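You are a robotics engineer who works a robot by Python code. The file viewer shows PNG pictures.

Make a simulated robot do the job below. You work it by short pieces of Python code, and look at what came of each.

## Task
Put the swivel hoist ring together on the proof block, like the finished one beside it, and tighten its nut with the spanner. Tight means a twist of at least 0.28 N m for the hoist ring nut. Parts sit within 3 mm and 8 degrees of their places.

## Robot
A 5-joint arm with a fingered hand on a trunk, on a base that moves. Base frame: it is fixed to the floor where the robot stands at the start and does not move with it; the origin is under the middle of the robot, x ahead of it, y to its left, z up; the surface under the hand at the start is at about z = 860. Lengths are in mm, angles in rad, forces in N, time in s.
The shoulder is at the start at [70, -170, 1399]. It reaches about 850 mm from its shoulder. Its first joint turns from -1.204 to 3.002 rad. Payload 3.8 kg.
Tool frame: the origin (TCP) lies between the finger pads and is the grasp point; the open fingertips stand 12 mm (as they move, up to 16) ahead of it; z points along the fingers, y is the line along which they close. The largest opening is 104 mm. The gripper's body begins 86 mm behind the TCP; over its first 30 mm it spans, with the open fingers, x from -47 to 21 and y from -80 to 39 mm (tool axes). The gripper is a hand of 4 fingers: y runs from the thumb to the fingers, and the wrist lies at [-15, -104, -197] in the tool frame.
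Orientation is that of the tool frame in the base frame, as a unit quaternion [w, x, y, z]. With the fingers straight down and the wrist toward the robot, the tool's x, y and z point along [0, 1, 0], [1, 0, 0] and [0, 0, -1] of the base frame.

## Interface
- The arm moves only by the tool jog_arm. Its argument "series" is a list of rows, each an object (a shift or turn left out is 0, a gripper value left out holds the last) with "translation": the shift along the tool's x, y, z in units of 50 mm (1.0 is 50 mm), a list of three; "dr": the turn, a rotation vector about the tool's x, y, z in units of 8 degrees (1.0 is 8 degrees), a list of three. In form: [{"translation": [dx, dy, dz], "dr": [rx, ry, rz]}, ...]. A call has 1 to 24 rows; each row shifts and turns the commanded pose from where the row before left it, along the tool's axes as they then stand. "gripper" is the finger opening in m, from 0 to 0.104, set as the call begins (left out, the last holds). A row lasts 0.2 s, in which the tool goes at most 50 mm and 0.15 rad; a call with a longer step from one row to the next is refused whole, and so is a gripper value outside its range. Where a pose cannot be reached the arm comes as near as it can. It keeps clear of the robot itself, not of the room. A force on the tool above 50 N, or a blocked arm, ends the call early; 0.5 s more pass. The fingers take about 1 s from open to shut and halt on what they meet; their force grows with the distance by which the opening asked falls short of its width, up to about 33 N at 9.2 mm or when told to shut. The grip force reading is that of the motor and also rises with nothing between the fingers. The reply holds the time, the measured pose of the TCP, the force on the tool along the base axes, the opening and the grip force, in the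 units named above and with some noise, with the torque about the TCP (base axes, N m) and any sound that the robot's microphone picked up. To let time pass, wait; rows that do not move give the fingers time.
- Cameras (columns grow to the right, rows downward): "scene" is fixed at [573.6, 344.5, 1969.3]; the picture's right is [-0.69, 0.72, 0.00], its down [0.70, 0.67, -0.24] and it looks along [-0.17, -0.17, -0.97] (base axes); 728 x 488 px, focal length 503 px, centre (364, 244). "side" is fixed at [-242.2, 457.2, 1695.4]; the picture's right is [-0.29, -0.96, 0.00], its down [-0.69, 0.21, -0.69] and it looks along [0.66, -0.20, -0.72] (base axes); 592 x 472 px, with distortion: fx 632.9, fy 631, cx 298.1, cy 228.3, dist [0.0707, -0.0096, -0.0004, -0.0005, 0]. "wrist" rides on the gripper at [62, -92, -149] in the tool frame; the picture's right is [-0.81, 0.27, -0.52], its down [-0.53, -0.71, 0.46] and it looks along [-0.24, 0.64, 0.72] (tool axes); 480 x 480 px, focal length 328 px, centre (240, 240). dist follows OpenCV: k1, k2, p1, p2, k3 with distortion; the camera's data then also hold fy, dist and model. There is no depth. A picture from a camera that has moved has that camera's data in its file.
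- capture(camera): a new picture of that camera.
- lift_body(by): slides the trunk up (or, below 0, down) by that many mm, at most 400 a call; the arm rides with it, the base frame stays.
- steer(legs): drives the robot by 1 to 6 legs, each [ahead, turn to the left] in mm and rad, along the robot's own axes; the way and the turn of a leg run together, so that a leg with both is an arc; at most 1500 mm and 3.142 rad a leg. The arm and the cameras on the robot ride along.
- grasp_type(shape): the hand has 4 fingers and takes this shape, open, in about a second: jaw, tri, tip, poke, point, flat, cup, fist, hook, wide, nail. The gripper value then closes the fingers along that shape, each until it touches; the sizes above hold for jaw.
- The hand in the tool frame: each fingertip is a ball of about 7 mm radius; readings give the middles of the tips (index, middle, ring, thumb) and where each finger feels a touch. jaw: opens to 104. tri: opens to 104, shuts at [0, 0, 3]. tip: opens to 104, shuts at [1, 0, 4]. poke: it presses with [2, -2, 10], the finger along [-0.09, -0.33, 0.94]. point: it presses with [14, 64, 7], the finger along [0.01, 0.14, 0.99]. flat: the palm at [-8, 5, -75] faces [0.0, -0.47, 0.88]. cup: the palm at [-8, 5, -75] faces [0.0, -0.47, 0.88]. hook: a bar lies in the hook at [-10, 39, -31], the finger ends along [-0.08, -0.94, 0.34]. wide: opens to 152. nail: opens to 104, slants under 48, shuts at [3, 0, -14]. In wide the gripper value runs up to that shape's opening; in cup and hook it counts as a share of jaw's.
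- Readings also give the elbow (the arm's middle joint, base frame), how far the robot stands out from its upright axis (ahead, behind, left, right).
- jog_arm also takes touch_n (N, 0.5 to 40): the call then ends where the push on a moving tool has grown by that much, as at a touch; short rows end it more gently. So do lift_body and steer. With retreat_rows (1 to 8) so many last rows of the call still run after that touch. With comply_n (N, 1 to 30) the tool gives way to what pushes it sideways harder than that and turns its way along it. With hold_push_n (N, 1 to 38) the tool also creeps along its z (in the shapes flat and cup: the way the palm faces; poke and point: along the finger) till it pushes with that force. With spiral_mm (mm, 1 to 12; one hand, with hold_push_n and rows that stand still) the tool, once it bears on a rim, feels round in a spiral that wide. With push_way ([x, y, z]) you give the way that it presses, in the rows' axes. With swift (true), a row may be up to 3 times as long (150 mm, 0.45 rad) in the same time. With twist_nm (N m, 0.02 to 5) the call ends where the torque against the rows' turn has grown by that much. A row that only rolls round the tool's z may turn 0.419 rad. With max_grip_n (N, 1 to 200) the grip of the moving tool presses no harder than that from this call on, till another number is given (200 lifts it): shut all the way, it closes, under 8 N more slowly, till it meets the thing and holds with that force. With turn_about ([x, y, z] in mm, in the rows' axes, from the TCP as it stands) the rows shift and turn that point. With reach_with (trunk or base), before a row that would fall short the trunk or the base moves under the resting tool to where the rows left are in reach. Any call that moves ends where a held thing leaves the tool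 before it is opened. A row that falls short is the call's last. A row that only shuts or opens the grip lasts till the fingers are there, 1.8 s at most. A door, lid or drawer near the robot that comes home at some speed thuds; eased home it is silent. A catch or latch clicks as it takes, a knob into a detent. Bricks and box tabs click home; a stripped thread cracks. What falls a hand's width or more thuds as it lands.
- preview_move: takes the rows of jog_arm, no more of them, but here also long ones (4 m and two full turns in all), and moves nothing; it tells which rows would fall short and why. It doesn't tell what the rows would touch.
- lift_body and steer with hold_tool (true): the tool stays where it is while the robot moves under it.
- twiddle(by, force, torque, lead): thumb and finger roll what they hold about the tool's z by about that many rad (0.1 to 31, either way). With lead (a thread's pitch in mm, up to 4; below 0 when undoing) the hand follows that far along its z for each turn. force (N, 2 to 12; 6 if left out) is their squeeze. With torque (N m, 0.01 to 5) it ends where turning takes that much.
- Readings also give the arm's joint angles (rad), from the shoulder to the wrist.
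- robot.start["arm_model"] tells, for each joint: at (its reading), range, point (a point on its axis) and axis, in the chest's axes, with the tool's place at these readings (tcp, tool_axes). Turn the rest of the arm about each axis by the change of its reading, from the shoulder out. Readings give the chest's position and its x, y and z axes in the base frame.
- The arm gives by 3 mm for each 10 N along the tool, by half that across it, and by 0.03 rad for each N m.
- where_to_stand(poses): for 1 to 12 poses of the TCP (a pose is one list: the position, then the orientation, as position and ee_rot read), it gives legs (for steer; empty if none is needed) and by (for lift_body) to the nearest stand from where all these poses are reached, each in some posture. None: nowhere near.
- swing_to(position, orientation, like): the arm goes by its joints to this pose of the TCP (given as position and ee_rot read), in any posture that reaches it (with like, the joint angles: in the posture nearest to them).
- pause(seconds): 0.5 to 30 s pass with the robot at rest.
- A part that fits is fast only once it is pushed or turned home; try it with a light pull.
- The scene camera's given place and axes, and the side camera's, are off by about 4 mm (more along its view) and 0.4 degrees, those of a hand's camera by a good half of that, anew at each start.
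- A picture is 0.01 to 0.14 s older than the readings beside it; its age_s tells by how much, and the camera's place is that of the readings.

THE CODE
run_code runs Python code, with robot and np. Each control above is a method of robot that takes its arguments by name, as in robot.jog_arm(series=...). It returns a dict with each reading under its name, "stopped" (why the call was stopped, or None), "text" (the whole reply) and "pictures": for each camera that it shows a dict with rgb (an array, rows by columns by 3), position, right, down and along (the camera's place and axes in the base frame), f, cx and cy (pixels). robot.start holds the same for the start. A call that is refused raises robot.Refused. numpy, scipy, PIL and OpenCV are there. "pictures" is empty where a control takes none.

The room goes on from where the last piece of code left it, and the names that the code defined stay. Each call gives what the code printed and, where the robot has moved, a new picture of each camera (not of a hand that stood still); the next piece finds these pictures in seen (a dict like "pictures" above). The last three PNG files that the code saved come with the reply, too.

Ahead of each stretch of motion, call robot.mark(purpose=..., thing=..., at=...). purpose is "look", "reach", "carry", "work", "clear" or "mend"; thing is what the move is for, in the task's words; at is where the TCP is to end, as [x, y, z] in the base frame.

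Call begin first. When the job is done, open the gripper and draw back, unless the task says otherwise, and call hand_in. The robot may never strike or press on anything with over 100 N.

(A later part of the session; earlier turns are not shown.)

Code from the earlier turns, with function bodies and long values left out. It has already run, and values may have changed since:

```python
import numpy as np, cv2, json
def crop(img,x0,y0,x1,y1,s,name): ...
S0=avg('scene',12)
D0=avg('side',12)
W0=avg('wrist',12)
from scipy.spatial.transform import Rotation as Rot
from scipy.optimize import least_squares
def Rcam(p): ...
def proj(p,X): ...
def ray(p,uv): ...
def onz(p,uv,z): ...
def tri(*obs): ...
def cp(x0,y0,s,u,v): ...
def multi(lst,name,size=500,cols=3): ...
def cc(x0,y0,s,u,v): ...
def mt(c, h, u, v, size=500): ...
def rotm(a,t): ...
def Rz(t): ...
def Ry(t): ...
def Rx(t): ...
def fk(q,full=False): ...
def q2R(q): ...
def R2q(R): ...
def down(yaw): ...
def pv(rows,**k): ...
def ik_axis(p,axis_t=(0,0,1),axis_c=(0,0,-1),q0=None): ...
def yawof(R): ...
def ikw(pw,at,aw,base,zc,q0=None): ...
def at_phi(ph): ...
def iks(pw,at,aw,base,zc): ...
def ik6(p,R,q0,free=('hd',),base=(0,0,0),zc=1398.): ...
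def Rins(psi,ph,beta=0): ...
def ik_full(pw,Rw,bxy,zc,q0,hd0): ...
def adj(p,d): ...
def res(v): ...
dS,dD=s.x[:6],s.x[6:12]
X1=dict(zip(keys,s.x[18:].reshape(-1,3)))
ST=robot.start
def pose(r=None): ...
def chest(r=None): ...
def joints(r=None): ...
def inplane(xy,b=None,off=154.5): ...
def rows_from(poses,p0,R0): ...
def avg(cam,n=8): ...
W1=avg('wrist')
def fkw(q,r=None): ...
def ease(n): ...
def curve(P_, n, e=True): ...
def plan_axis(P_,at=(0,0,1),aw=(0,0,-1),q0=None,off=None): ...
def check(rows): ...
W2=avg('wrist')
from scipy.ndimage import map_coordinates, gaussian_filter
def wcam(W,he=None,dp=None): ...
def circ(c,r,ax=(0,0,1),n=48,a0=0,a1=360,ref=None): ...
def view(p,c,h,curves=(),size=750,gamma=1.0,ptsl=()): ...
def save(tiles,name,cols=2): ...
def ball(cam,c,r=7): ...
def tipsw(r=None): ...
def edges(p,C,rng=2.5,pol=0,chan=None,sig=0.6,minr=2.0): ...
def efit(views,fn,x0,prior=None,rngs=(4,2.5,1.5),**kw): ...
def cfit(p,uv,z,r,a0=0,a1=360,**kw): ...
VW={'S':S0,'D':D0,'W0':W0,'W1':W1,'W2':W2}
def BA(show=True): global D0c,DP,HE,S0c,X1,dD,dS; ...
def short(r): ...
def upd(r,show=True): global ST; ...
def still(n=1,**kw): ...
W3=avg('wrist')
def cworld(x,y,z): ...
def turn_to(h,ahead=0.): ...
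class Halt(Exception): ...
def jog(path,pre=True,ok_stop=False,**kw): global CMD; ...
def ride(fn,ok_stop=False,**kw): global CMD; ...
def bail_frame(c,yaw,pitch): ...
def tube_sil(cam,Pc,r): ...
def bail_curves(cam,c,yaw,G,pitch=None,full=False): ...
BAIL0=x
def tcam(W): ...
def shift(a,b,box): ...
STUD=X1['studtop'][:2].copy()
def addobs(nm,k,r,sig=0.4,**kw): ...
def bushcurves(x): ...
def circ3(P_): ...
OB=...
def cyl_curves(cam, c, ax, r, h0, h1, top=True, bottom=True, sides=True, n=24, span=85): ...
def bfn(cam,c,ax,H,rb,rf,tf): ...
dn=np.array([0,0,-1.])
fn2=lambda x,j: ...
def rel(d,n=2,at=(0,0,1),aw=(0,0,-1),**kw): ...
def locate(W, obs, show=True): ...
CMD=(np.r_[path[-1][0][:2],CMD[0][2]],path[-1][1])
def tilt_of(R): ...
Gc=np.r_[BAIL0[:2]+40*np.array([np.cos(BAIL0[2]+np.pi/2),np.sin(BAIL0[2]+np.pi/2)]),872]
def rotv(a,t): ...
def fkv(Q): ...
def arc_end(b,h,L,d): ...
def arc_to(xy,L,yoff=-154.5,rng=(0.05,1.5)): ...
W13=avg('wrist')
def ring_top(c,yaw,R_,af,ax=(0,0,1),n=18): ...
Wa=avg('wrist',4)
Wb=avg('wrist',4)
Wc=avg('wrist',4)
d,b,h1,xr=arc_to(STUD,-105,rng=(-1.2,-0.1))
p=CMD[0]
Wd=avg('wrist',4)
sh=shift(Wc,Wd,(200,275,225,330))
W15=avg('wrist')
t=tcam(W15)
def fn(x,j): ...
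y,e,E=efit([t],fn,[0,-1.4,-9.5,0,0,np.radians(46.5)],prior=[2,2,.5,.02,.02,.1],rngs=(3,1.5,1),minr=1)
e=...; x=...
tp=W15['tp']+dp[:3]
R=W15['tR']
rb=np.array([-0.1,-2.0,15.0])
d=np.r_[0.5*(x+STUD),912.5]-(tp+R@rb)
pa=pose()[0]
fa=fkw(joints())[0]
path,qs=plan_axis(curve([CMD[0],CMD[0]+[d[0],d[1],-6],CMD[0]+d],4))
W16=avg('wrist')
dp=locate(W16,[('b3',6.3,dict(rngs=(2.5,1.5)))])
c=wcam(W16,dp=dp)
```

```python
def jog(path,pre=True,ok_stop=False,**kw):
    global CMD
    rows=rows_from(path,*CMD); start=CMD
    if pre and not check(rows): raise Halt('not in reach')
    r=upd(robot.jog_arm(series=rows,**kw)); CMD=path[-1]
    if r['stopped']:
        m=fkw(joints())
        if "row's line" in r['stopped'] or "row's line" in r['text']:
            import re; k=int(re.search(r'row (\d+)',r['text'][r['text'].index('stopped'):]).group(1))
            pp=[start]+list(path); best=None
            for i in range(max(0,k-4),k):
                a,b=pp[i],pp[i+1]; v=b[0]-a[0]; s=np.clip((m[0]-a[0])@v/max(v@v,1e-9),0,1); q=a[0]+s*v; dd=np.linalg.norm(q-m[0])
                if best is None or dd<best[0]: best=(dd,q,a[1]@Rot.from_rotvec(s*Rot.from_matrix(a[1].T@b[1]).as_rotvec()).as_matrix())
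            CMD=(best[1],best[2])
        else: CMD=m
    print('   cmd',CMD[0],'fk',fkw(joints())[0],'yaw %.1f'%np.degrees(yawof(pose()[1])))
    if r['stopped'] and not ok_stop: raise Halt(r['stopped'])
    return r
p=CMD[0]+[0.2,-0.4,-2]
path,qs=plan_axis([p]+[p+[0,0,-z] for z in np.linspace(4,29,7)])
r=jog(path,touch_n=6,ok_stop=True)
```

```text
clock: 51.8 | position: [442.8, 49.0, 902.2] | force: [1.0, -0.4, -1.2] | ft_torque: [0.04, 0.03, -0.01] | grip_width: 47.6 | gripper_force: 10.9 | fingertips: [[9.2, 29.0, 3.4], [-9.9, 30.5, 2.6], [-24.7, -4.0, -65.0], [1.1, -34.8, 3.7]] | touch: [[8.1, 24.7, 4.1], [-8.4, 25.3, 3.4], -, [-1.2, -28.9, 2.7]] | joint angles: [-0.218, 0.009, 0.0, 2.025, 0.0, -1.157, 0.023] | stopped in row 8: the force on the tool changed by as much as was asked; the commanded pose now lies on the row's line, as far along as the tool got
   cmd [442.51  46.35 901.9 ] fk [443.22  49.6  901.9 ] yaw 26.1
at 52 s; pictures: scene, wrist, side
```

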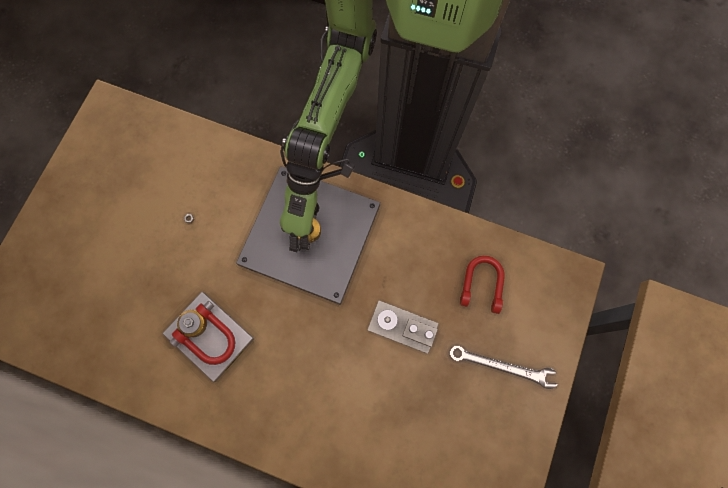

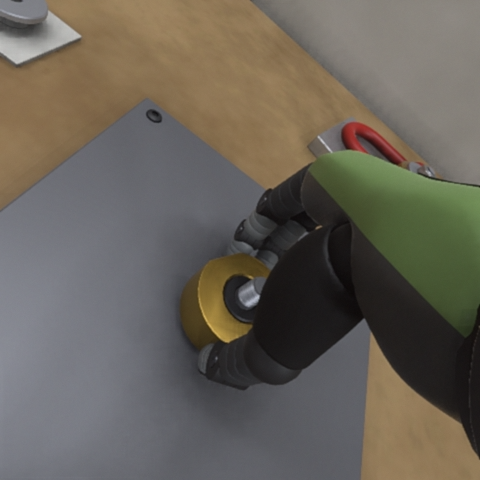

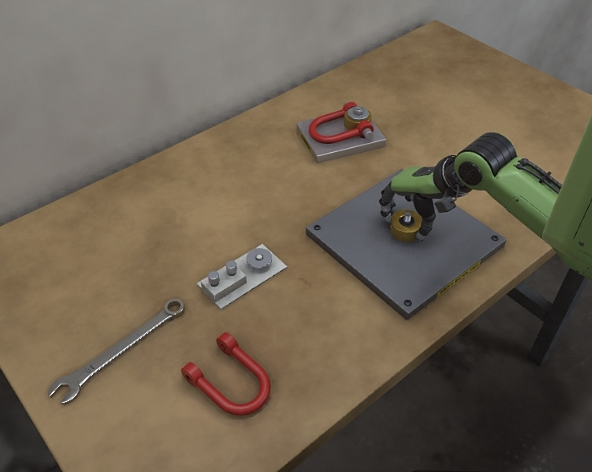

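```python
def Rbail(yaw,tilt): return down(yaw)@Ry(-np.radians(tilt))
print(tilt_of(Rbail(1,4.6)))
bxy=chest()[0][:2]; Gp=np.r_[Gc[:2],874.]
psi=np.radians(73.7); Gq=np.r_[STUD+40*np.array([np.cos(psi+np.pi/2),np.sin(psi+np.pi/2)]),894.]
for nm,G,yw,h0 in(('pick',Gp,BAIL0[2],2.1),('place',Gq,psi,1.3)):
    for zc in (1400,1430,1460,1485):
        v,e=ik_full(G,Rbail(yw,4.6),bxy,zc,np.array([-0.8,0.8,1.6,-0.2,0.8]),h0)
        ey_=np.array([np.cos(yw),np.sin(yw),0]); bb=np.array([-ey_[1],ey_[0],0]); s=[]
        for dP,dh in((0*bb,np.radians(1)),(10*bb,0),(10*ey_,0),(np.array([0,0,10.]),0)):
            q,e2,R,pp=ikw(G+dP,(0,1,0),ey_,(*bxy,v[5]+dh),zc,v[:5]); s.append(tilt_of(R)-4.6)
        print(nm,zc,np.degrees(v).round(),round(e,2),'dtilt per deg,10b,10e,10z',np.round(s,1),'elbow',pp[2].round(),'wrist',pp[3].round())
```

```text
4.6000000000000005
pick 1400 [-52.  61. 108. -19.  54. 116.] 0.0 dtilt per deg,10b,10e,10z [-6.1  1.   5.1 -9.1] elbow [ 446.  198. 1304.] wrist [ 336.  335. 1079.]
pick 1430 [-51.  54. 102. -15.  50. 119.] 0.0 dtilt per deg,10b,10e,10z [-3.2  0.2  3.  -4.1] elbow [ 430.  179. 1300.] wrist [ 321.  326. 1081.]
pick 1460 [-49.  48.  95. -11.  47. 122.] 0.0 dtilt per deg,10b,10e,10z [-2.2 -0.2  2.  -2.4] elbow [ 411.  171. 1303.] wrist [ 316.  323. 1082.]
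pick 1485 [-47.  44.  88.  -7.  44. 125.] 0.0 dtilt per deg,10b,10e,10z [-1.7 -0.3  1.5 -1.8] elbow [ 394.  169. 1308.] wrist [ 314.  322. 1082.]
place 1400 [-55.  54. 121. -28.  43.  63.] 0.0 dtilt per deg,10b,10e,10z [ -6.7   1.5   4.4 -11.4] elbow [ 416. -247. 1305.] wrist [ 409.  -51. 1098.]
place 1430 [-54.  48. 115. -24.  39.  66.] 0.0 dtilt per deg,10b,10e,10z [-3.   0.6  2.7 -3.4] elbow [ 371. -256. 1292.] wrist [ 383.  -44. 1102.]
place 1460 [-52.  43. 109. -19.  36.  68.] 0.0 dtilt per deg,10b,10e,10z [-2.   0.2  1.8 -2. ] elbow [ 350. -248. 1298.] wrist [ 378.  -42. 1102.]
place 1485 [-51.  39. 103. -15.  33.  70.] 0.0 dtilt per deg,10b,10e,10z [-1.6 -0.   1.4 -1.5] elbow [ 336. -237. 1305.] wrist [ 376.  -42. 1102.]
at 52 s; pictures: none, as the robot has not moved
```

```python
robot.mark(purpose='clear',thing='brass body of the hoist ring',at=[442.5,49,985])
still(1,gripper=0.104)
ride(robot.lift_body,by=84.)
print(ST['trunk travel left (down, up)'])
W17=avg('wrist'); dp=locate(W17,[('b3',6.3,dict(rngs=(2.5,1.5)))]); c=wcam(W17,dp=dp)
def fn(x,j):
    cc_=np.array([x[0],x[1],x[3]])
    return ring_top(cc_-[0,0,.4],x[2],27.85,25.5)+cyl_curves(c,cc_,dn,27.85,0,24.2,top=False,sides=False,span=55)
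x,e,E=efit([c],fn,[*STUD,np.radians(73.7),908],rngs=(2.5,1.5,1),minr=1,prior=[.7,.7,.1,3]); print(x,np.degrees(x[2]),e); RP=x
save([view(c,proj(c,[*STUD,905])[0],55,fn(x,0)+[circ(X1['studtop'],5),circ([*STUD,908.6],12.5)],gamma=0.7,size=900)],'a.png')
```

```text
clock: 57.0 | position: [443.0, 48.9, 902.1] | force: [0.6, 0.1, 0.1] | mean force: [-0.05, -0.02, -0.03] | ft_torque: [0.03, 0.0, -0.02] | grip_width: 95.6 | gripper_force: 0.1 | fingertips: [[8.9, 58.1, 2.5], [-9.0, 59.0, 3.8], [-25.4, -7.0, -54.2], [-0.1, -59.0, 1.7]] | joint angles: [-0.218, 0.009, 0.0, 2.025, 0.0, -1.155, 0.023]
clock: 58.6 | position: [442.2, 48.4, 985.1] | force: [0.4, 0.3, -0.7] | ft_torque: [0.02, -0.01, -0.01] | grip_width: 95.6 | gripper_force: 0.2 | fingertips: [[8.9, 58.1, 2.5], [-9.0, 59.0, 3.8], [-25.4, -7.0, -54.2], [-0.1, -59.0, 1.7]] | joint angles: [-0.22, 0.009, 0.0, 2.025, 0.0, -1.155, 0.023]
   chest [   1.9    1.8 1481.7] heading 27.10 cmd [441.01  46.95 984.6 ] fk [441.19  49.83 984.23]
[-935.0, 5.0]
pose corr [-0.02  0.32  0.15] [ 0.15 -0.02  0.06] 0.22492172166373664
[440.64  47.47   1.29 909.86] 74.06532608293037 0.22452814598535015
at 59 s; pictures: scene, wrist, side, a.png
```

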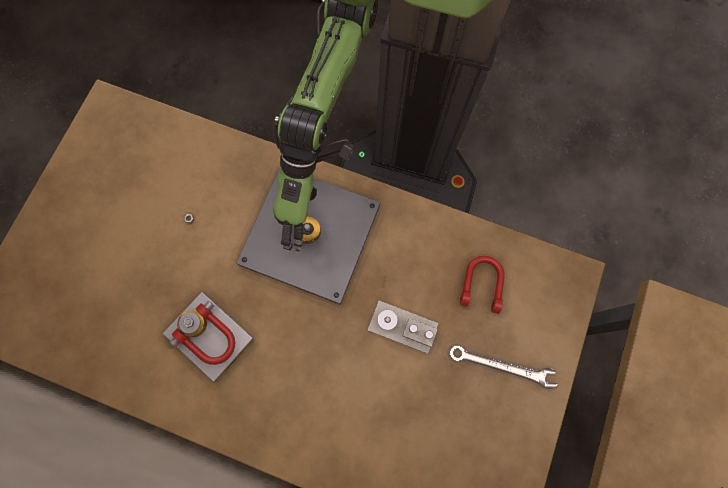

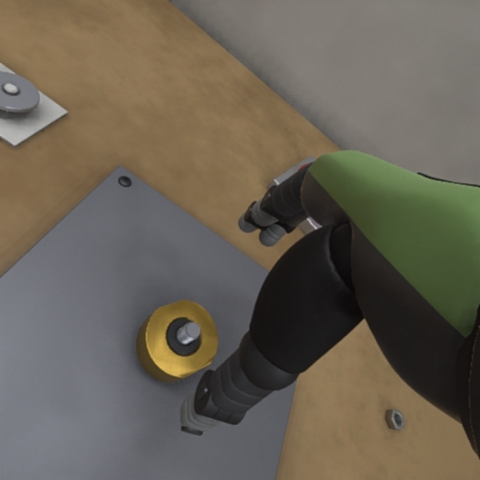

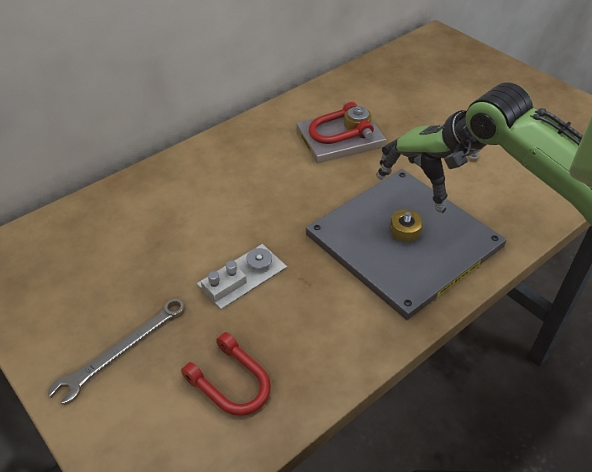

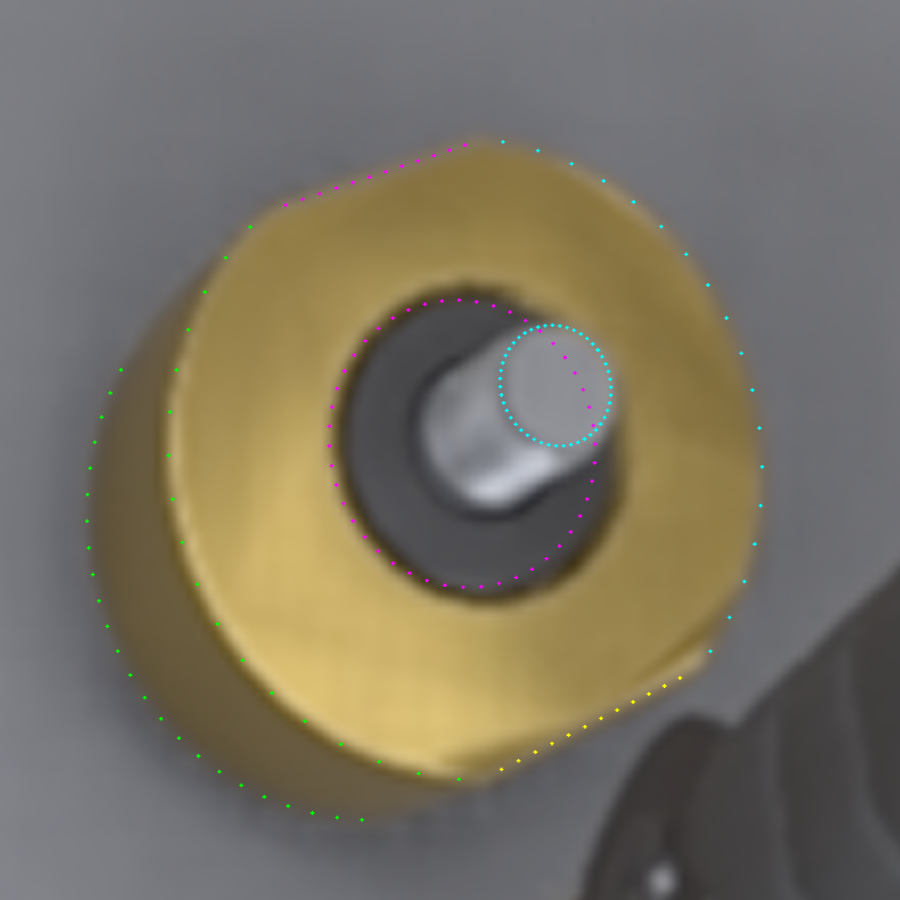

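```python
VW['W17']=W17; VW['W13']=W13
addobs('W17','b3',6.3,rngs=(2.5,1.5)); addobs('W17','studtop',4.9,rngs=(1.5,1),sig=0.6)
OB.append(('W13','m_c1',((1301-750)/750*480,(1414-750)/750*480),1.0))
BA()
S0c=adj(S0,dS);D0c=adj(D0,dD); c0=wcam(W0,dp=DP['W0']); c13=wcam(W13,dp=DP['W13'])
print({k:X1[k] for k in ('m_c1','m_c2','m_c3','m_top','m_pin1','studtop')})
vs=[S0c,D0c,c0,c13]
def fn(x,j):
    cam=vs[j]; c=np.array([x[0],x[1],x[3]]); out=[]
    e=np.array([np.cos(x[2]),np.sin(x[2]),0])
    if j<3:
        out+=bail_curves(cam,c,x[2],[35,64.7,7.1,15,8],pitch=x[4])[:2]+[circ([x[0],x[1],x[7]],21,n=30)]
    out+=[circ(c-x[5]*e,x[6],e,n=24)] if j>0 else []
    if j>0: out+=[circ(c-43*e,15,e,n=24,a0=-70,a1=70)]
    return out
x,e,E=efit(vs,fn,[754.5,18.5,np.radians(3),897,0.09,57,7.2,913],rngs=(3,2,1.5,1),minr=2); print(x,np.degrees(x[[2,4]]),e)
save([view(S0c,(205,335),42,fn(x,0)),view(D0c,(345,125),42,fn(x,1)),view(c0,(70,160),62,fn(x,2)),view(c13,(350,380),50,fn(x,3))],'a.png')
```

```text
W17 b3 [124.92 181.49] [498.63 191.55   6.27] [498.74 192.06 879.57] 0.11
W17 studtop [193.76 329.81] [440.25  47.41   4.93] [440.05  48.27 927.49] 0.39
cost 12.667708181352946 111
[[-0.19  0.74  2.05 -0.01  0.14 -0.02]
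 [-0.36 -0.47  0.91  0.05 -0.13 -0.14]
 [-0.69 -1.62  1.07  0.23 -0.2  -0.18]]
{'W0': [0.3, 0.0, 0.1], 'W1': [-0.2, -0.1, -0.1], 'W11': [-0.6, 0.1, -0.2], 'W13': [-0.1, -0.2, -0.0], 'W14': [0.1, -0.3, -0.1], 'W17': [0.0, 0.5, -0.0], 'W2': [-0.0, -0.2, -0.1], 'W3': [0.2, 0.6, 0.4], 'W5': [0.2, -0.3, -0.1], 'W6': [0.2, -0.0, 0.1]}
{'m_c1': array([699.03, -24.34, 877.28]), 'm_c2': array([689.33, 128.6 , 879.09]), 'm_c3': array([807.59, 134.73, 877.04]), 'm_top': array([754.32,  18.62, 926.69]), 'm_pin1': array([698.45,  15.02, 896.55]), 'studtop': array([440.36,  48.16, 927.23])}
[754.74  18.18   0.05 897.09   0.11  57.02   7.82 914.69] [3.   6.42] 0.43635642799268254
at 59 s; pictures: a.png
```

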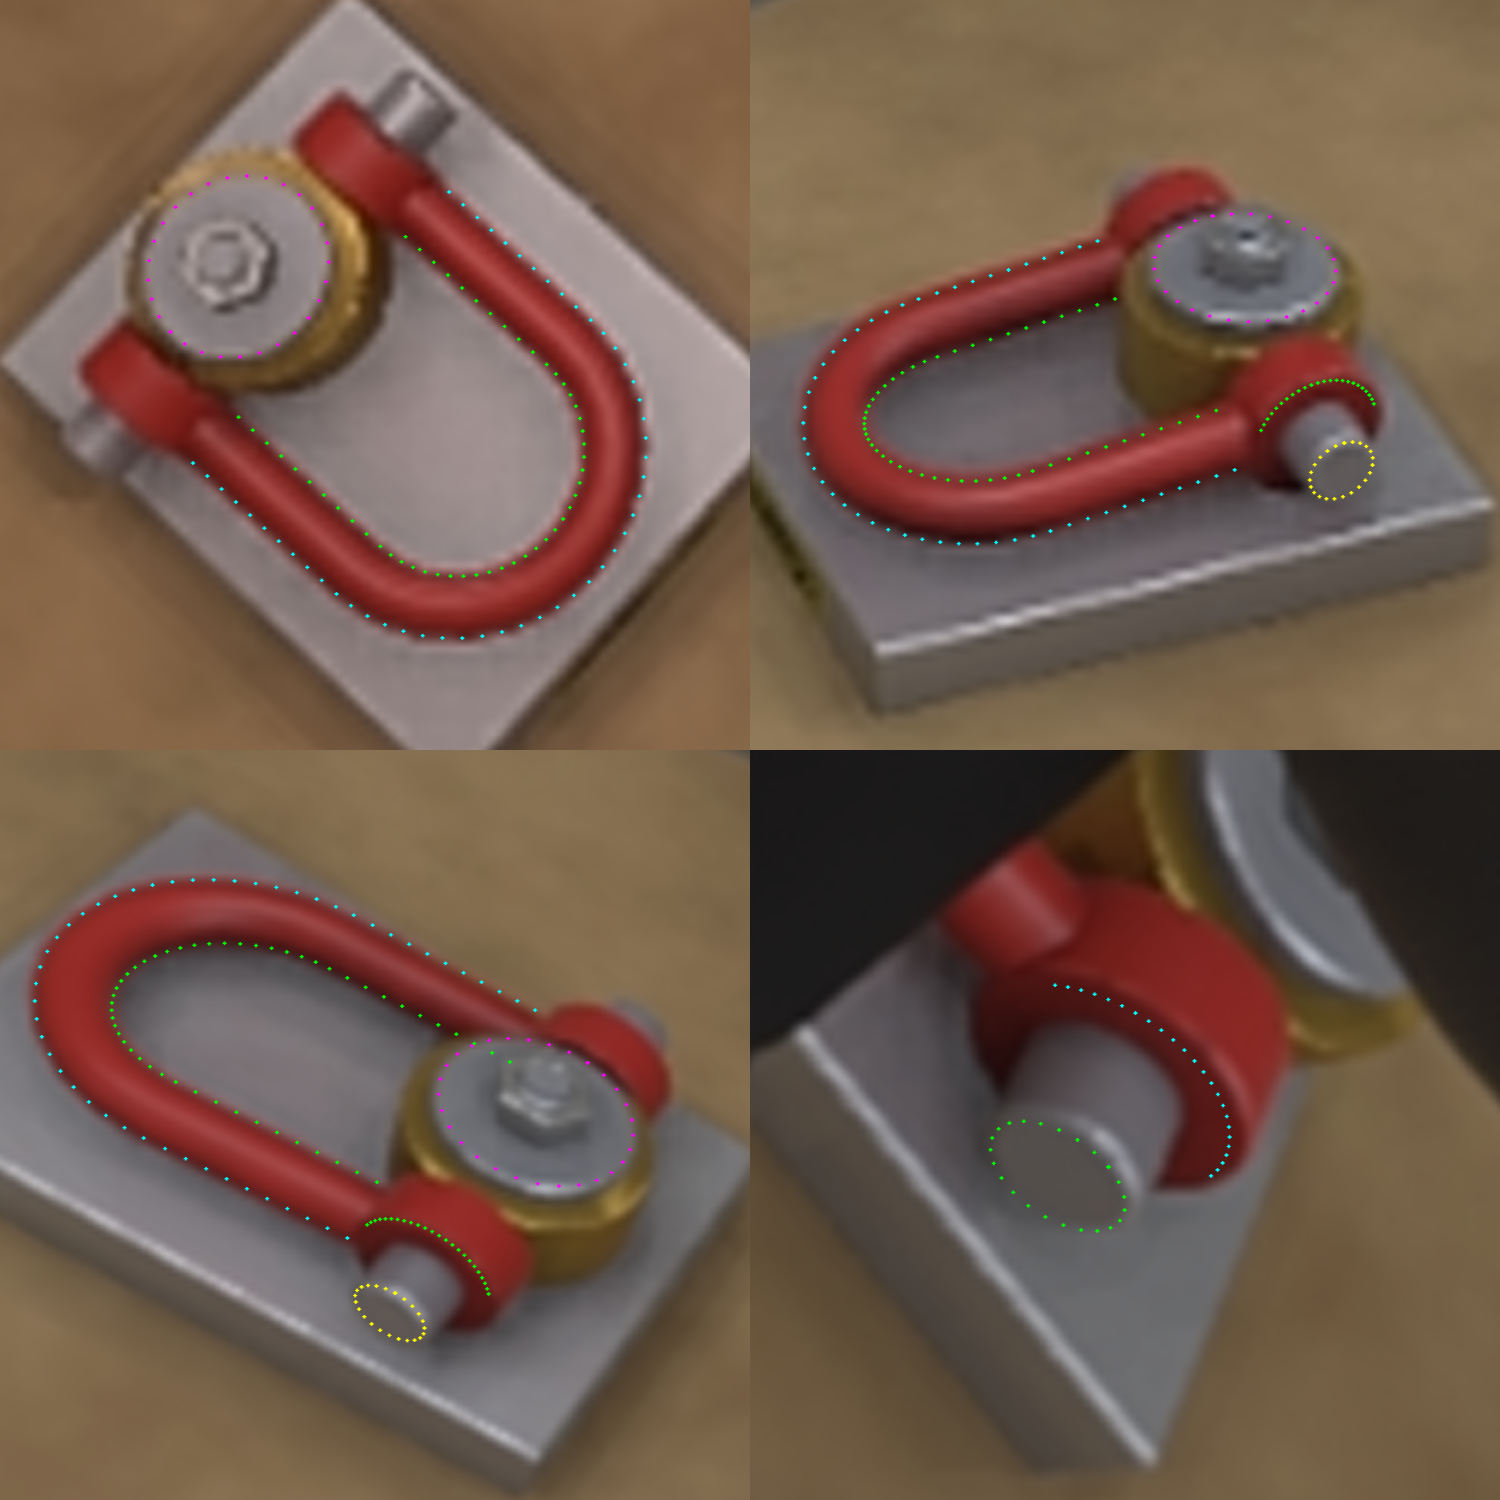

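```python
def plan_joint(qs):
    c,h=chest(); return [(Rz(h)@fk(q)[0]+c,Rz(h)@fk(q)[1]) for q in qs]
def jinterp(qlist,n):
    from math import comb
    Qc=np.array(qlist); t=ease(n); k=len(Qc)-1
    return sum(comb(k,i)*((1-t)**(k-i)*t**i)[:,None]*Qc[i] for i in range(k+1))
def qcmd():
    c,h=chest()
    def f(q):
        P_,R=fk(q); return np.r_[Rz(h)@P_+c-CMD[0],300*Rot.from_matrix(CMD[1].T@Rz(h)@R).as_rotvec()]
    s=least_squares(f,joints()); return s.x
c,h=chest(); Gp=np.r_[Gc[:2],875.]
v,e=ik_full(Gp,Rbail(BAIL0[2],5.5),c[:2],c[2],np.array([-0.8,0.8,1.6,-0.2,0.8]),2.1); print(np.degrees(v)); hB=v[5]
ey=np.array([np.cos(BAIL0[2]),np.sin(BAIL0[2]),0]); q=v[:5]
for z in (890,905,920,935,950):
    q,e,R,pp=ikw([*Gp[:2],z],(0,1,0),ey,(*c[:2],hB),c[2],q); print(z,np.degrees(q).round(),round(e,2),tilt_of(R).round(1))
q=v[:5]; at=Rbail(0,5.5).T@[0,0,-1]
for z in (890,905,920,935,950,965):
    q,e,R,pp=ikw([*Gp[:2],z],at,(0,0,-1),(*c[:2],hB),c[2],q); print('level',z,np.degrees(q).round(),round(e,2),np.degrees(yawof(R)).round(1),pp[2].round())
```

```text
[-46.64  44.39  89.86  -8.89  43.27 123.85]
890 [-49.  48.  92.  -7.  49.] 0.0 2.7
905 [-52.  53.  93.  -4.  56.] 0.0 -1.5
920 [-55.  57.  92.   3.  64.] 0.0 -7.6
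935 [-57.  61.  89.  12.  72.] 0.0 -14.9
950 [-58.  64.  86.  22.  79.] 0.0 -22.0
level 890 [-49.  48.  92.  -7.  44.] 0.0 125.0 [ 399.  168. 1312.]
level 905 [-52.  52.  94.  -4.  44.] 0.0 130.7 [ 409.  183. 1332.]
level 920 [-56.  58.  95.   0.  43.] 0.0 138.4 [ 416.  203. 1355.]
level 935 [-59.  63.  95.   6.  40.] 0.0 148.0 [ 420.  228. 1378.]
level 950 [-62.  70.  94.  14.  37.] 0.0 159.5 [ 418.  257. 1402.]
level 965 [-66.  77.  93.  21.  32.] 0.55 172.5 [ 411.  290. 1424.]
at 59 s; pictures: none, as the robot has not moved
```

```python
robot.mark(purpose='reach',thing='bail of the hoist ring',at=[float(a) for a in Gp])
turn_to(hB)
c,h=chest()
q1,e,R,pp=ikw([*Gp[:2],920],(0,1,0),ey,(*c[:2],h),c[2],np.radians([-55,57,92,3,64])); print(np.degrees(q1),e,tilt_of(R))
q0=qcmd(); qm=0.5*(q0+q1)+np.radians([0,0,6,0,0])
qs=jinterp([q0,qm,q1],14); path=plan_joint(qs)
print(np.array([np.r_[p,np.degrees(yawof(R)),np.degrees(np.arccos(-R[2,2]))] for p,R in path]).round(0))
rows=rows_from(path,*CMD); print(max(np.linalg.norm(r['translation']) for r in rows),max(np.linalg.norm(r['dr']) for r in rows)*0.1396); print(robot.preview_move(series=rows)['text'])
```

```text
clock: 63.5 | position: [-105.1, 430.4, 985.3] | force: [-0.1, 0.2, -0.2] | ft_torque: [0.01, 0.03, 0.0] | grip_width: 95.6 | gripper_force: 0.1 | fingertips: [[8.9, 58.1, 2.5], [-9.0, 59.0, 3.8], [-25.4, -7.0, -54.2], [-0.1, -59.0, 1.7]] | joint angles: [-0.218, 0.009, 0.0, 2.026, 0.0, -1.161, 0.016]
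   chest [   1.4    1.9 1481.7] heading 124.95 cmd [-103.34  430.71  984.6 ] fk [-105.95  430.55  984.6 ]
[-55.86  57.71  89.     8.05  67.46] 2.2634934943349873e-13 -10.768518264116926
[[-87. 434. 975. 122.   1.]
 [-65. 438. 964. 121.   2.]
 [-40. 441. 952. 119.   4.]
 [-11. 444. 941. 118.   5.]
 [ 20. 444. 930. 117.   6.]
 [ 52. 443. 921. 116.   7.]
 [ 84. 441. 914. 116.   7.]
 [116. 436. 909. 117.   7.]
 [147. 431. 907. 117.   7.]
 [175. 426. 907. 118.   7.]
 [201. 420. 909. 119.   7.]
 [224. 416. 912. 120.   8.]
 [242. 412. 916. 120.  10.]
 [256. 409. 920. 121.  11.]]
0.6650612690179436 0.04488566106924247
every row is in reach
fingertips at the last pose, as now bent (base frame): [[217.0, 455.0, 919.0], [231.0, 465.0, 914.0], [288.0, 422.0, 969.0], [285.0, 360.0, 919.0]]
at 64 s; pictures: scene, wrist, side
```

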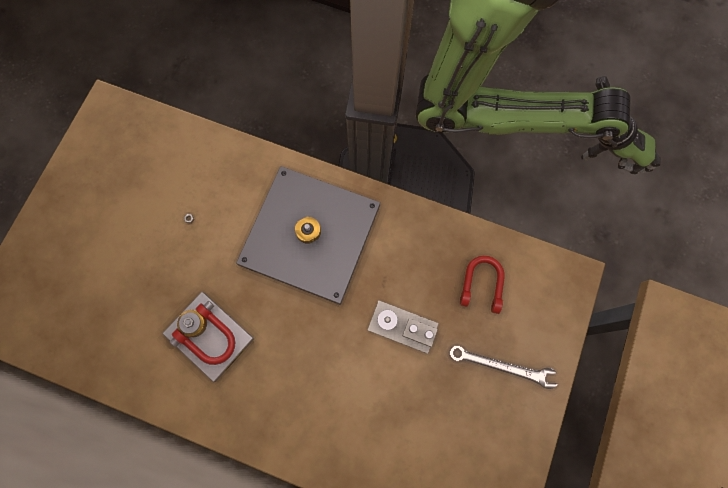

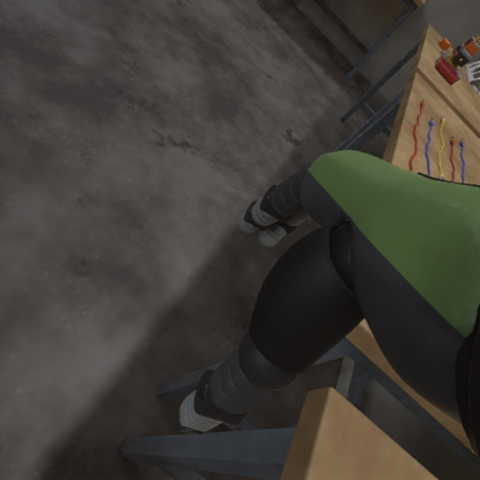

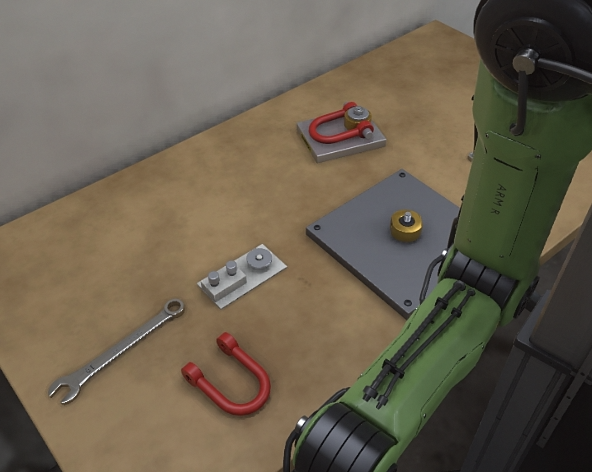

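```python
qm=0.5*(q0+q1)+np.radians([0,0,17,-6,0])
qs=jinterp([q0,qm,q1],14); path=plan_joint(qs); print([round(p[2]) for p,R in path])
jog(path)
W18=avg('wrist'); c=wcam(W18)
vs=[c]
fn=lambda x,j: bail_curves(vs[j],[x[0],x[1],859.6+x[6]],x[2],x[3:8])
save([view(c,(200,330),140,fn(BAIL0,0),gamma=0.7,size=1000)],'a.png')
```

```text
[981, 976, 970, 964, 957, 949, 941, 934, 927, 921, 918, 917, 918, 920]
clock: 69.0 | position: [256.1, 409.3, 921.5] | force: [-0.9, -0.3, 0.3] | ft_torque: [0.03, 0.0, 0.01] | grip_width: 95.6 | gripper_force: 0.0 | fingertips: [[8.9, 58.1, 2.5], [-9.0, 59.0, 3.8], [-25.4, -7.0, -54.2], [-0.1, -59.0, 1.7]] | joint angles: [-0.972, 1.009, 0.0, 1.555, 0.0, 0.145, 1.171]
   cmd [255.97 409.28 920.  ] fk [254.45 410.68 921.17] yaw 121.2
at 69 s; pictures: scene, wrist, side, a.png
```

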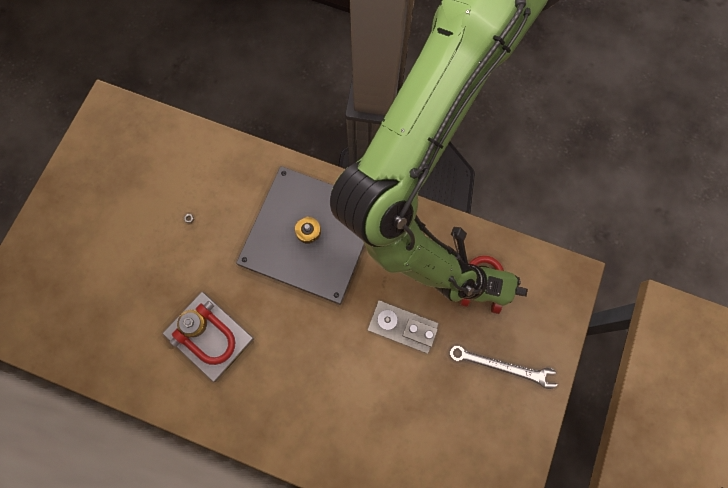

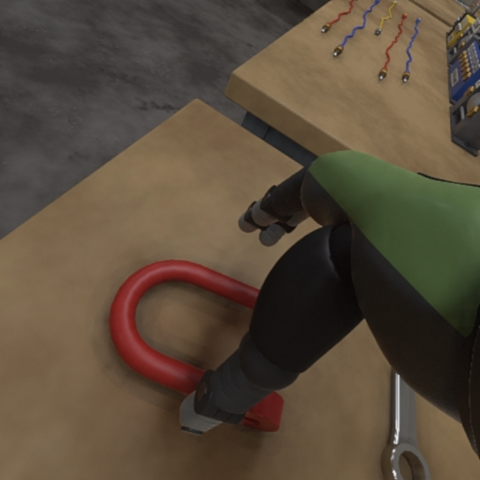

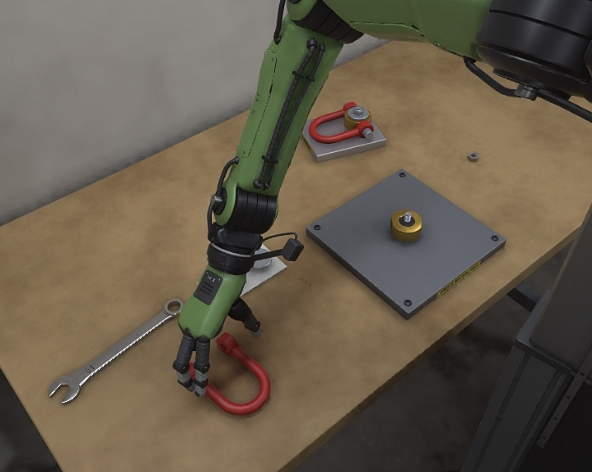

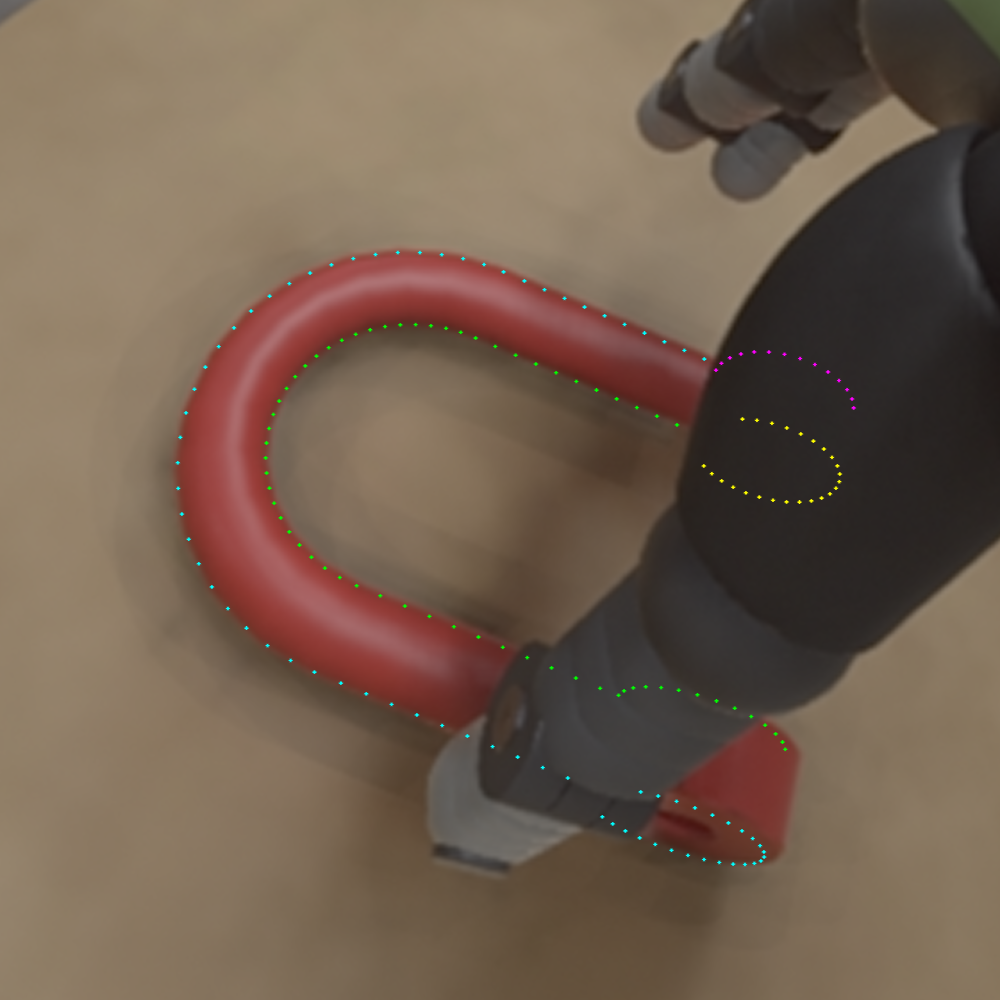

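```python
def redmask_ok(p,uv,nn):
    src=p['fl'] if 'fl' in p else p['rgb'].astype(np.float32)
    def red(q):
        v=np.stack([map_coordinates(src[...,k],[q[:,1]-.5,q[:,0]-.5],order=1,mode='nearest') for k in range(3)],1); return v[:,0]/(v[:,1]+2),v.sum(1)
    (a,la),(b,lb)=red(uv+2.2*nn),red(uv-2.2*nn); return ((a>1.9)!=(b>1.9))
def cyl_sil(cam,c,e,r,h0,h1,n=16,ch=0.4):
    V=cam['position']-(c+0.5*(h0+h1)*e); Vp=V-e*(V@e); d=np.linalg.norm(Vp); Vp/=d; N=np.cross(e,Vp); a=np.degrees(np.arccos(r/d)); out=[]
    for h,f in((h0,-1),(h1,1)):
        cc_=c+h*e; facing=f*((cam['position']-cc_)@e)>0
        out.append(circ(cc_-f*ch*e,r-ch,e,n=n,a0=a+6,a1=354-a,ref=Vp) if facing else circ(cc_-f*ch*e,r-ch,e,n=n,a0=-a+6,a1=a-6,ref=Vp))
    s=np.linspace(h0+1.5,h1-1.5,6)[:,None]
    for sg in(1,-1): out.append(c+s*e+r*(np.cos(np.radians(a))*Vp+sg*np.sin(np.radians(a))*N))
    return out
def bail_sil(cam,c,e,b,G):
    a,L,rb,Re,th=G
    t=np.linspace(0,np.pi,30)[:,None]; s=np.linspace(Re+4,L,12,endpoint=False)[:,None]
    Pc=np.vstack([c+a*e+s*b,c+L*b+a*(np.cos(t)*e+np.sin(t)*b),c-a*e+s[::-1]*b])
    return tube_sil(cam,Pc,rb)+cyl_sil(cam,c,e,Re,a-th,a+th)+cyl_sil(cam,c,e,Re,-a-th,-a+th)
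HANDM={}
def efit2(views,fn,x0,prior=None,rngs=(3,2,1.5,1.2),okf=None,wts=None,**kw):
    x=np.array(x0,float)
    for rg in rngs:
        E=[]
        for j,p in enumerate(views):
            Ej=[]
            for C in fn(x,j):
                e,nn,ok=edges(p,C,rg,**kw); H,Wd=p['rgb'].shape[:2]
                ok&=(e[:,0]>3)&(e[:,0]<Wd-3)&(e[:,1]>3)&(e[:,1]<H-3)
                if okf is not None: ok&=okf(p,e,nn)
                Ej.append((e,nn,ok))
            E.append(Ej)
        def f(y):
            r=[]
            for j,p in enumerate(views):
                for C,(e,nn,ok) in zip(fn(y,j),E[j]): r.append((((proj(p,C)-e)*nn).sum(1))[ok]*(1 if wts is None else wts[j]))
            if prior is not None: r.append((y-np.array(x0))/np.array(prior)*0.3)
            return np.concatenate(r)
        s=least_squares(f,x,loss='soft_l1',f_scale=0.3,x_scale='jac'); x=s.x
    return x,float(np.sqrt(np.mean(s.fun**2))),[np.vstack([e[ok] for e,nn,ok in Ej]) for Ej in E]
def okred(p,uv,nn):
    src=p['fl']
    def px(q): return np.stack([map_coordinates(src[...,k],[q[:,1]-.5,q[:,0]-.5],order=1,mode='nearest') for k in range(3)],1)
    A,B=px(uv+2.2*nn),px(uv-2.2*nn); ra,rb=A[:,0]/(A[:,1]+2),B[:,0]/(B[:,1]+2)
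    O=np.where((ra>rb)[:,None],B,A); ro=np.minimum(ra,rb)
    return (np.maximum(ra,rb)>1.9)&(ro<1.85)&(ro>1.13)&(O.sum(1)>110)
vs=[S0c,D0c,wcam(W1,dp=DP['W1']),wcam(W2,dp=DP['W2']),wcam(W3,dp=DP['W3']),wcam(W18)]
def fn(x,j):
    pitch=np.arcsin((x[6]-x[5])/(x[3]+x[4])); c,e,b=bail_frame([x[0],x[1],x[8]+x[6]],x[2],pitch)
    if j>=2: c=c+np.r_[x[5+2*j:7+2*j],0]
    return bail_sil(vs[j],c,e,b,x[3:8])
x0=np.r_[292,430.7,BAIL0[2],35,66.5,7.1,17,8,859.6,np.zeros(8)]
x,e,E=efit2(vs,fn,x0,prior=[5,5,.1,5,5,2,3,2,.5]+[.5]*8,okf=okred,chan=(1,-1,0)); print(x,np.degrees(x[2]),e); BAIL1=x
save([view(S0c,(483,283),36,fn(x,0)),view(D0c,(228,375),50,fn(x,1)),view(vs[4],(230,440),70,fn(x,4),ptsl=E[4]),view(vs[5],(200,345),100,fn(x,5),ptsl=E[5])],'a.png')
```

```text
[290.05 430.11   2.11  35.04  64.87   7.49  16.58   8.09 859.86   0.29  -0.62   0.1   -0.41  -0.27  -0.15   0.33  -0.06] 120.9482168174986 0.27798079960338334
at 69 s; pictures: a.png
```

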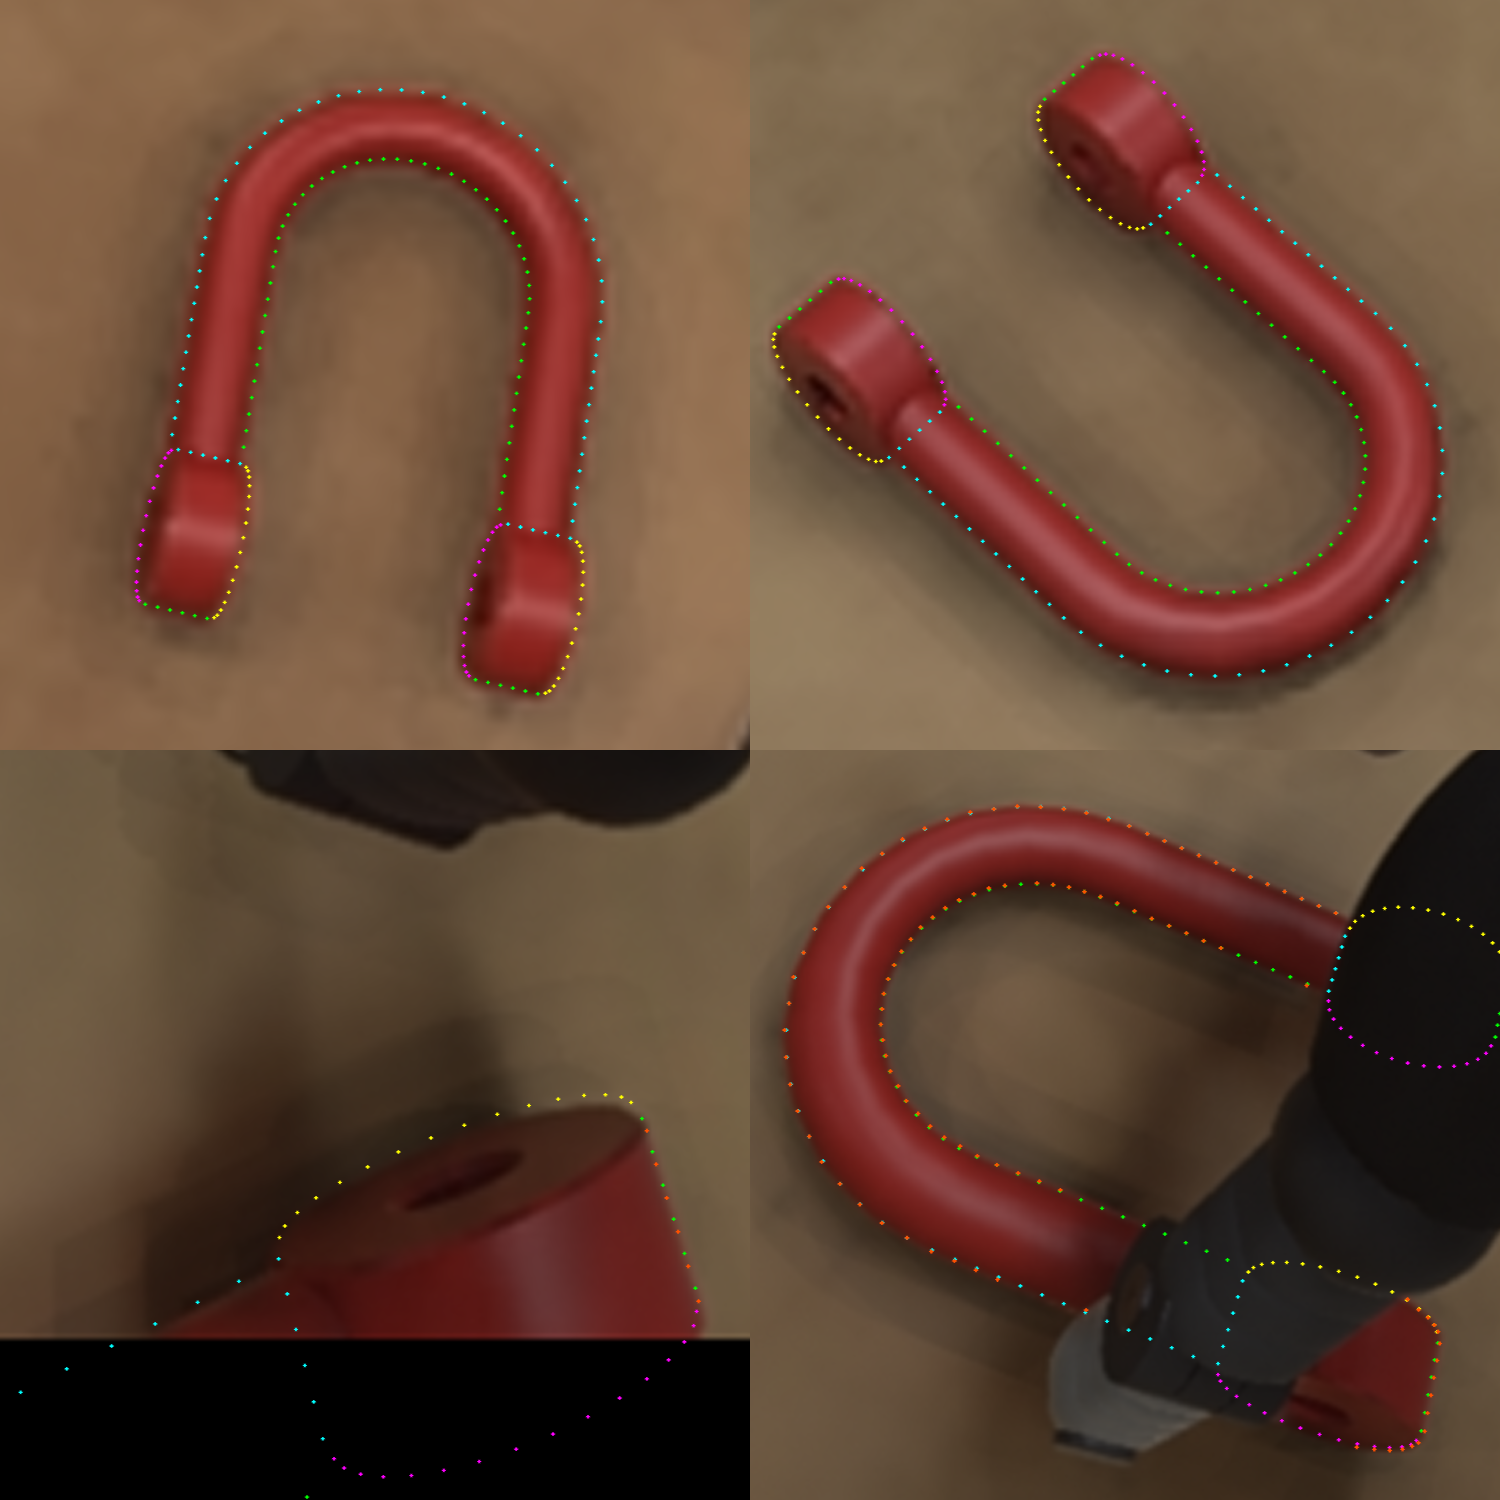

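```python
BG=[35.0,64.9,7.45,16.65,8.05]
yw=BAIL1[2]; ey=np.array([np.cos(yw),np.sin(yw),0]); bb=np.array([-ey[1],ey[0],0])
Gp=np.r_[BAIL1[:2]+[0.33,-0.06],0]+38.7*bb+[0,0,874.3]
off=pose()[0]-CMD[0]; print(off)
path,qs=plan_axis(curve([CMD[0],Gp-off*[1,1,0.5]],5),(0,1,0),ey); print(tilt_of(path[-1][1]))
jog(path)
Wa=avg('wrist',4)
still(1,gripper=0.0,max_grip_n=13)
Wb=avg('wrist',8)
```

```text
[0.13 0.02 1.5 ]
4.201789413435887
clock: 72.8 | position: [255.9, 410.6, 874.6] | force: [0.5, 0.3, 0.0] | ft_torque: [0.0, -0.03, 0.01] | grip_width: 95.6 | gripper_force: 0.1 | fingertips: [[8.9, 58.1, 2.5], [-9.0, 59.0, 3.8], [-25.4, -7.0, -54.2], [-0.1, -59.0, 1.7]] | joint angles: [-0.82, 0.78, 0.0, 1.543, 0.0, -0.115, 0.78]
   cmd [257.05 410.13 873.55] fk [254.09 412.3  873.62] yaw 121.1
clock: 74.4 | position: [256.0, 410.4, 874.6] | force: [0.5, -1.8, 0.8] | mean force: [0.22, -0.23, -0.08] | ft_torque: [-0.05, -0.03, 0.03] | grip_width: 80.9 | gripper_force: 13.0 | fingertips: [[8.9, 46.5, 3.9], [-8.6, 47.1, 3.9], [-25.0, -7.0, -55.5], [-0.1, -51.0, 3.1]] | touch: [[8.5, 41.8, 1.9], [-8.6, 41.4, 2.1], -, [0.1, -43.7, -0.1]] | joint angles: [-0.822, 0.782, 0.0, 1.543, 0.0, -0.115, 0.782]
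at 74 s; pictures: scene, wrist, side
```

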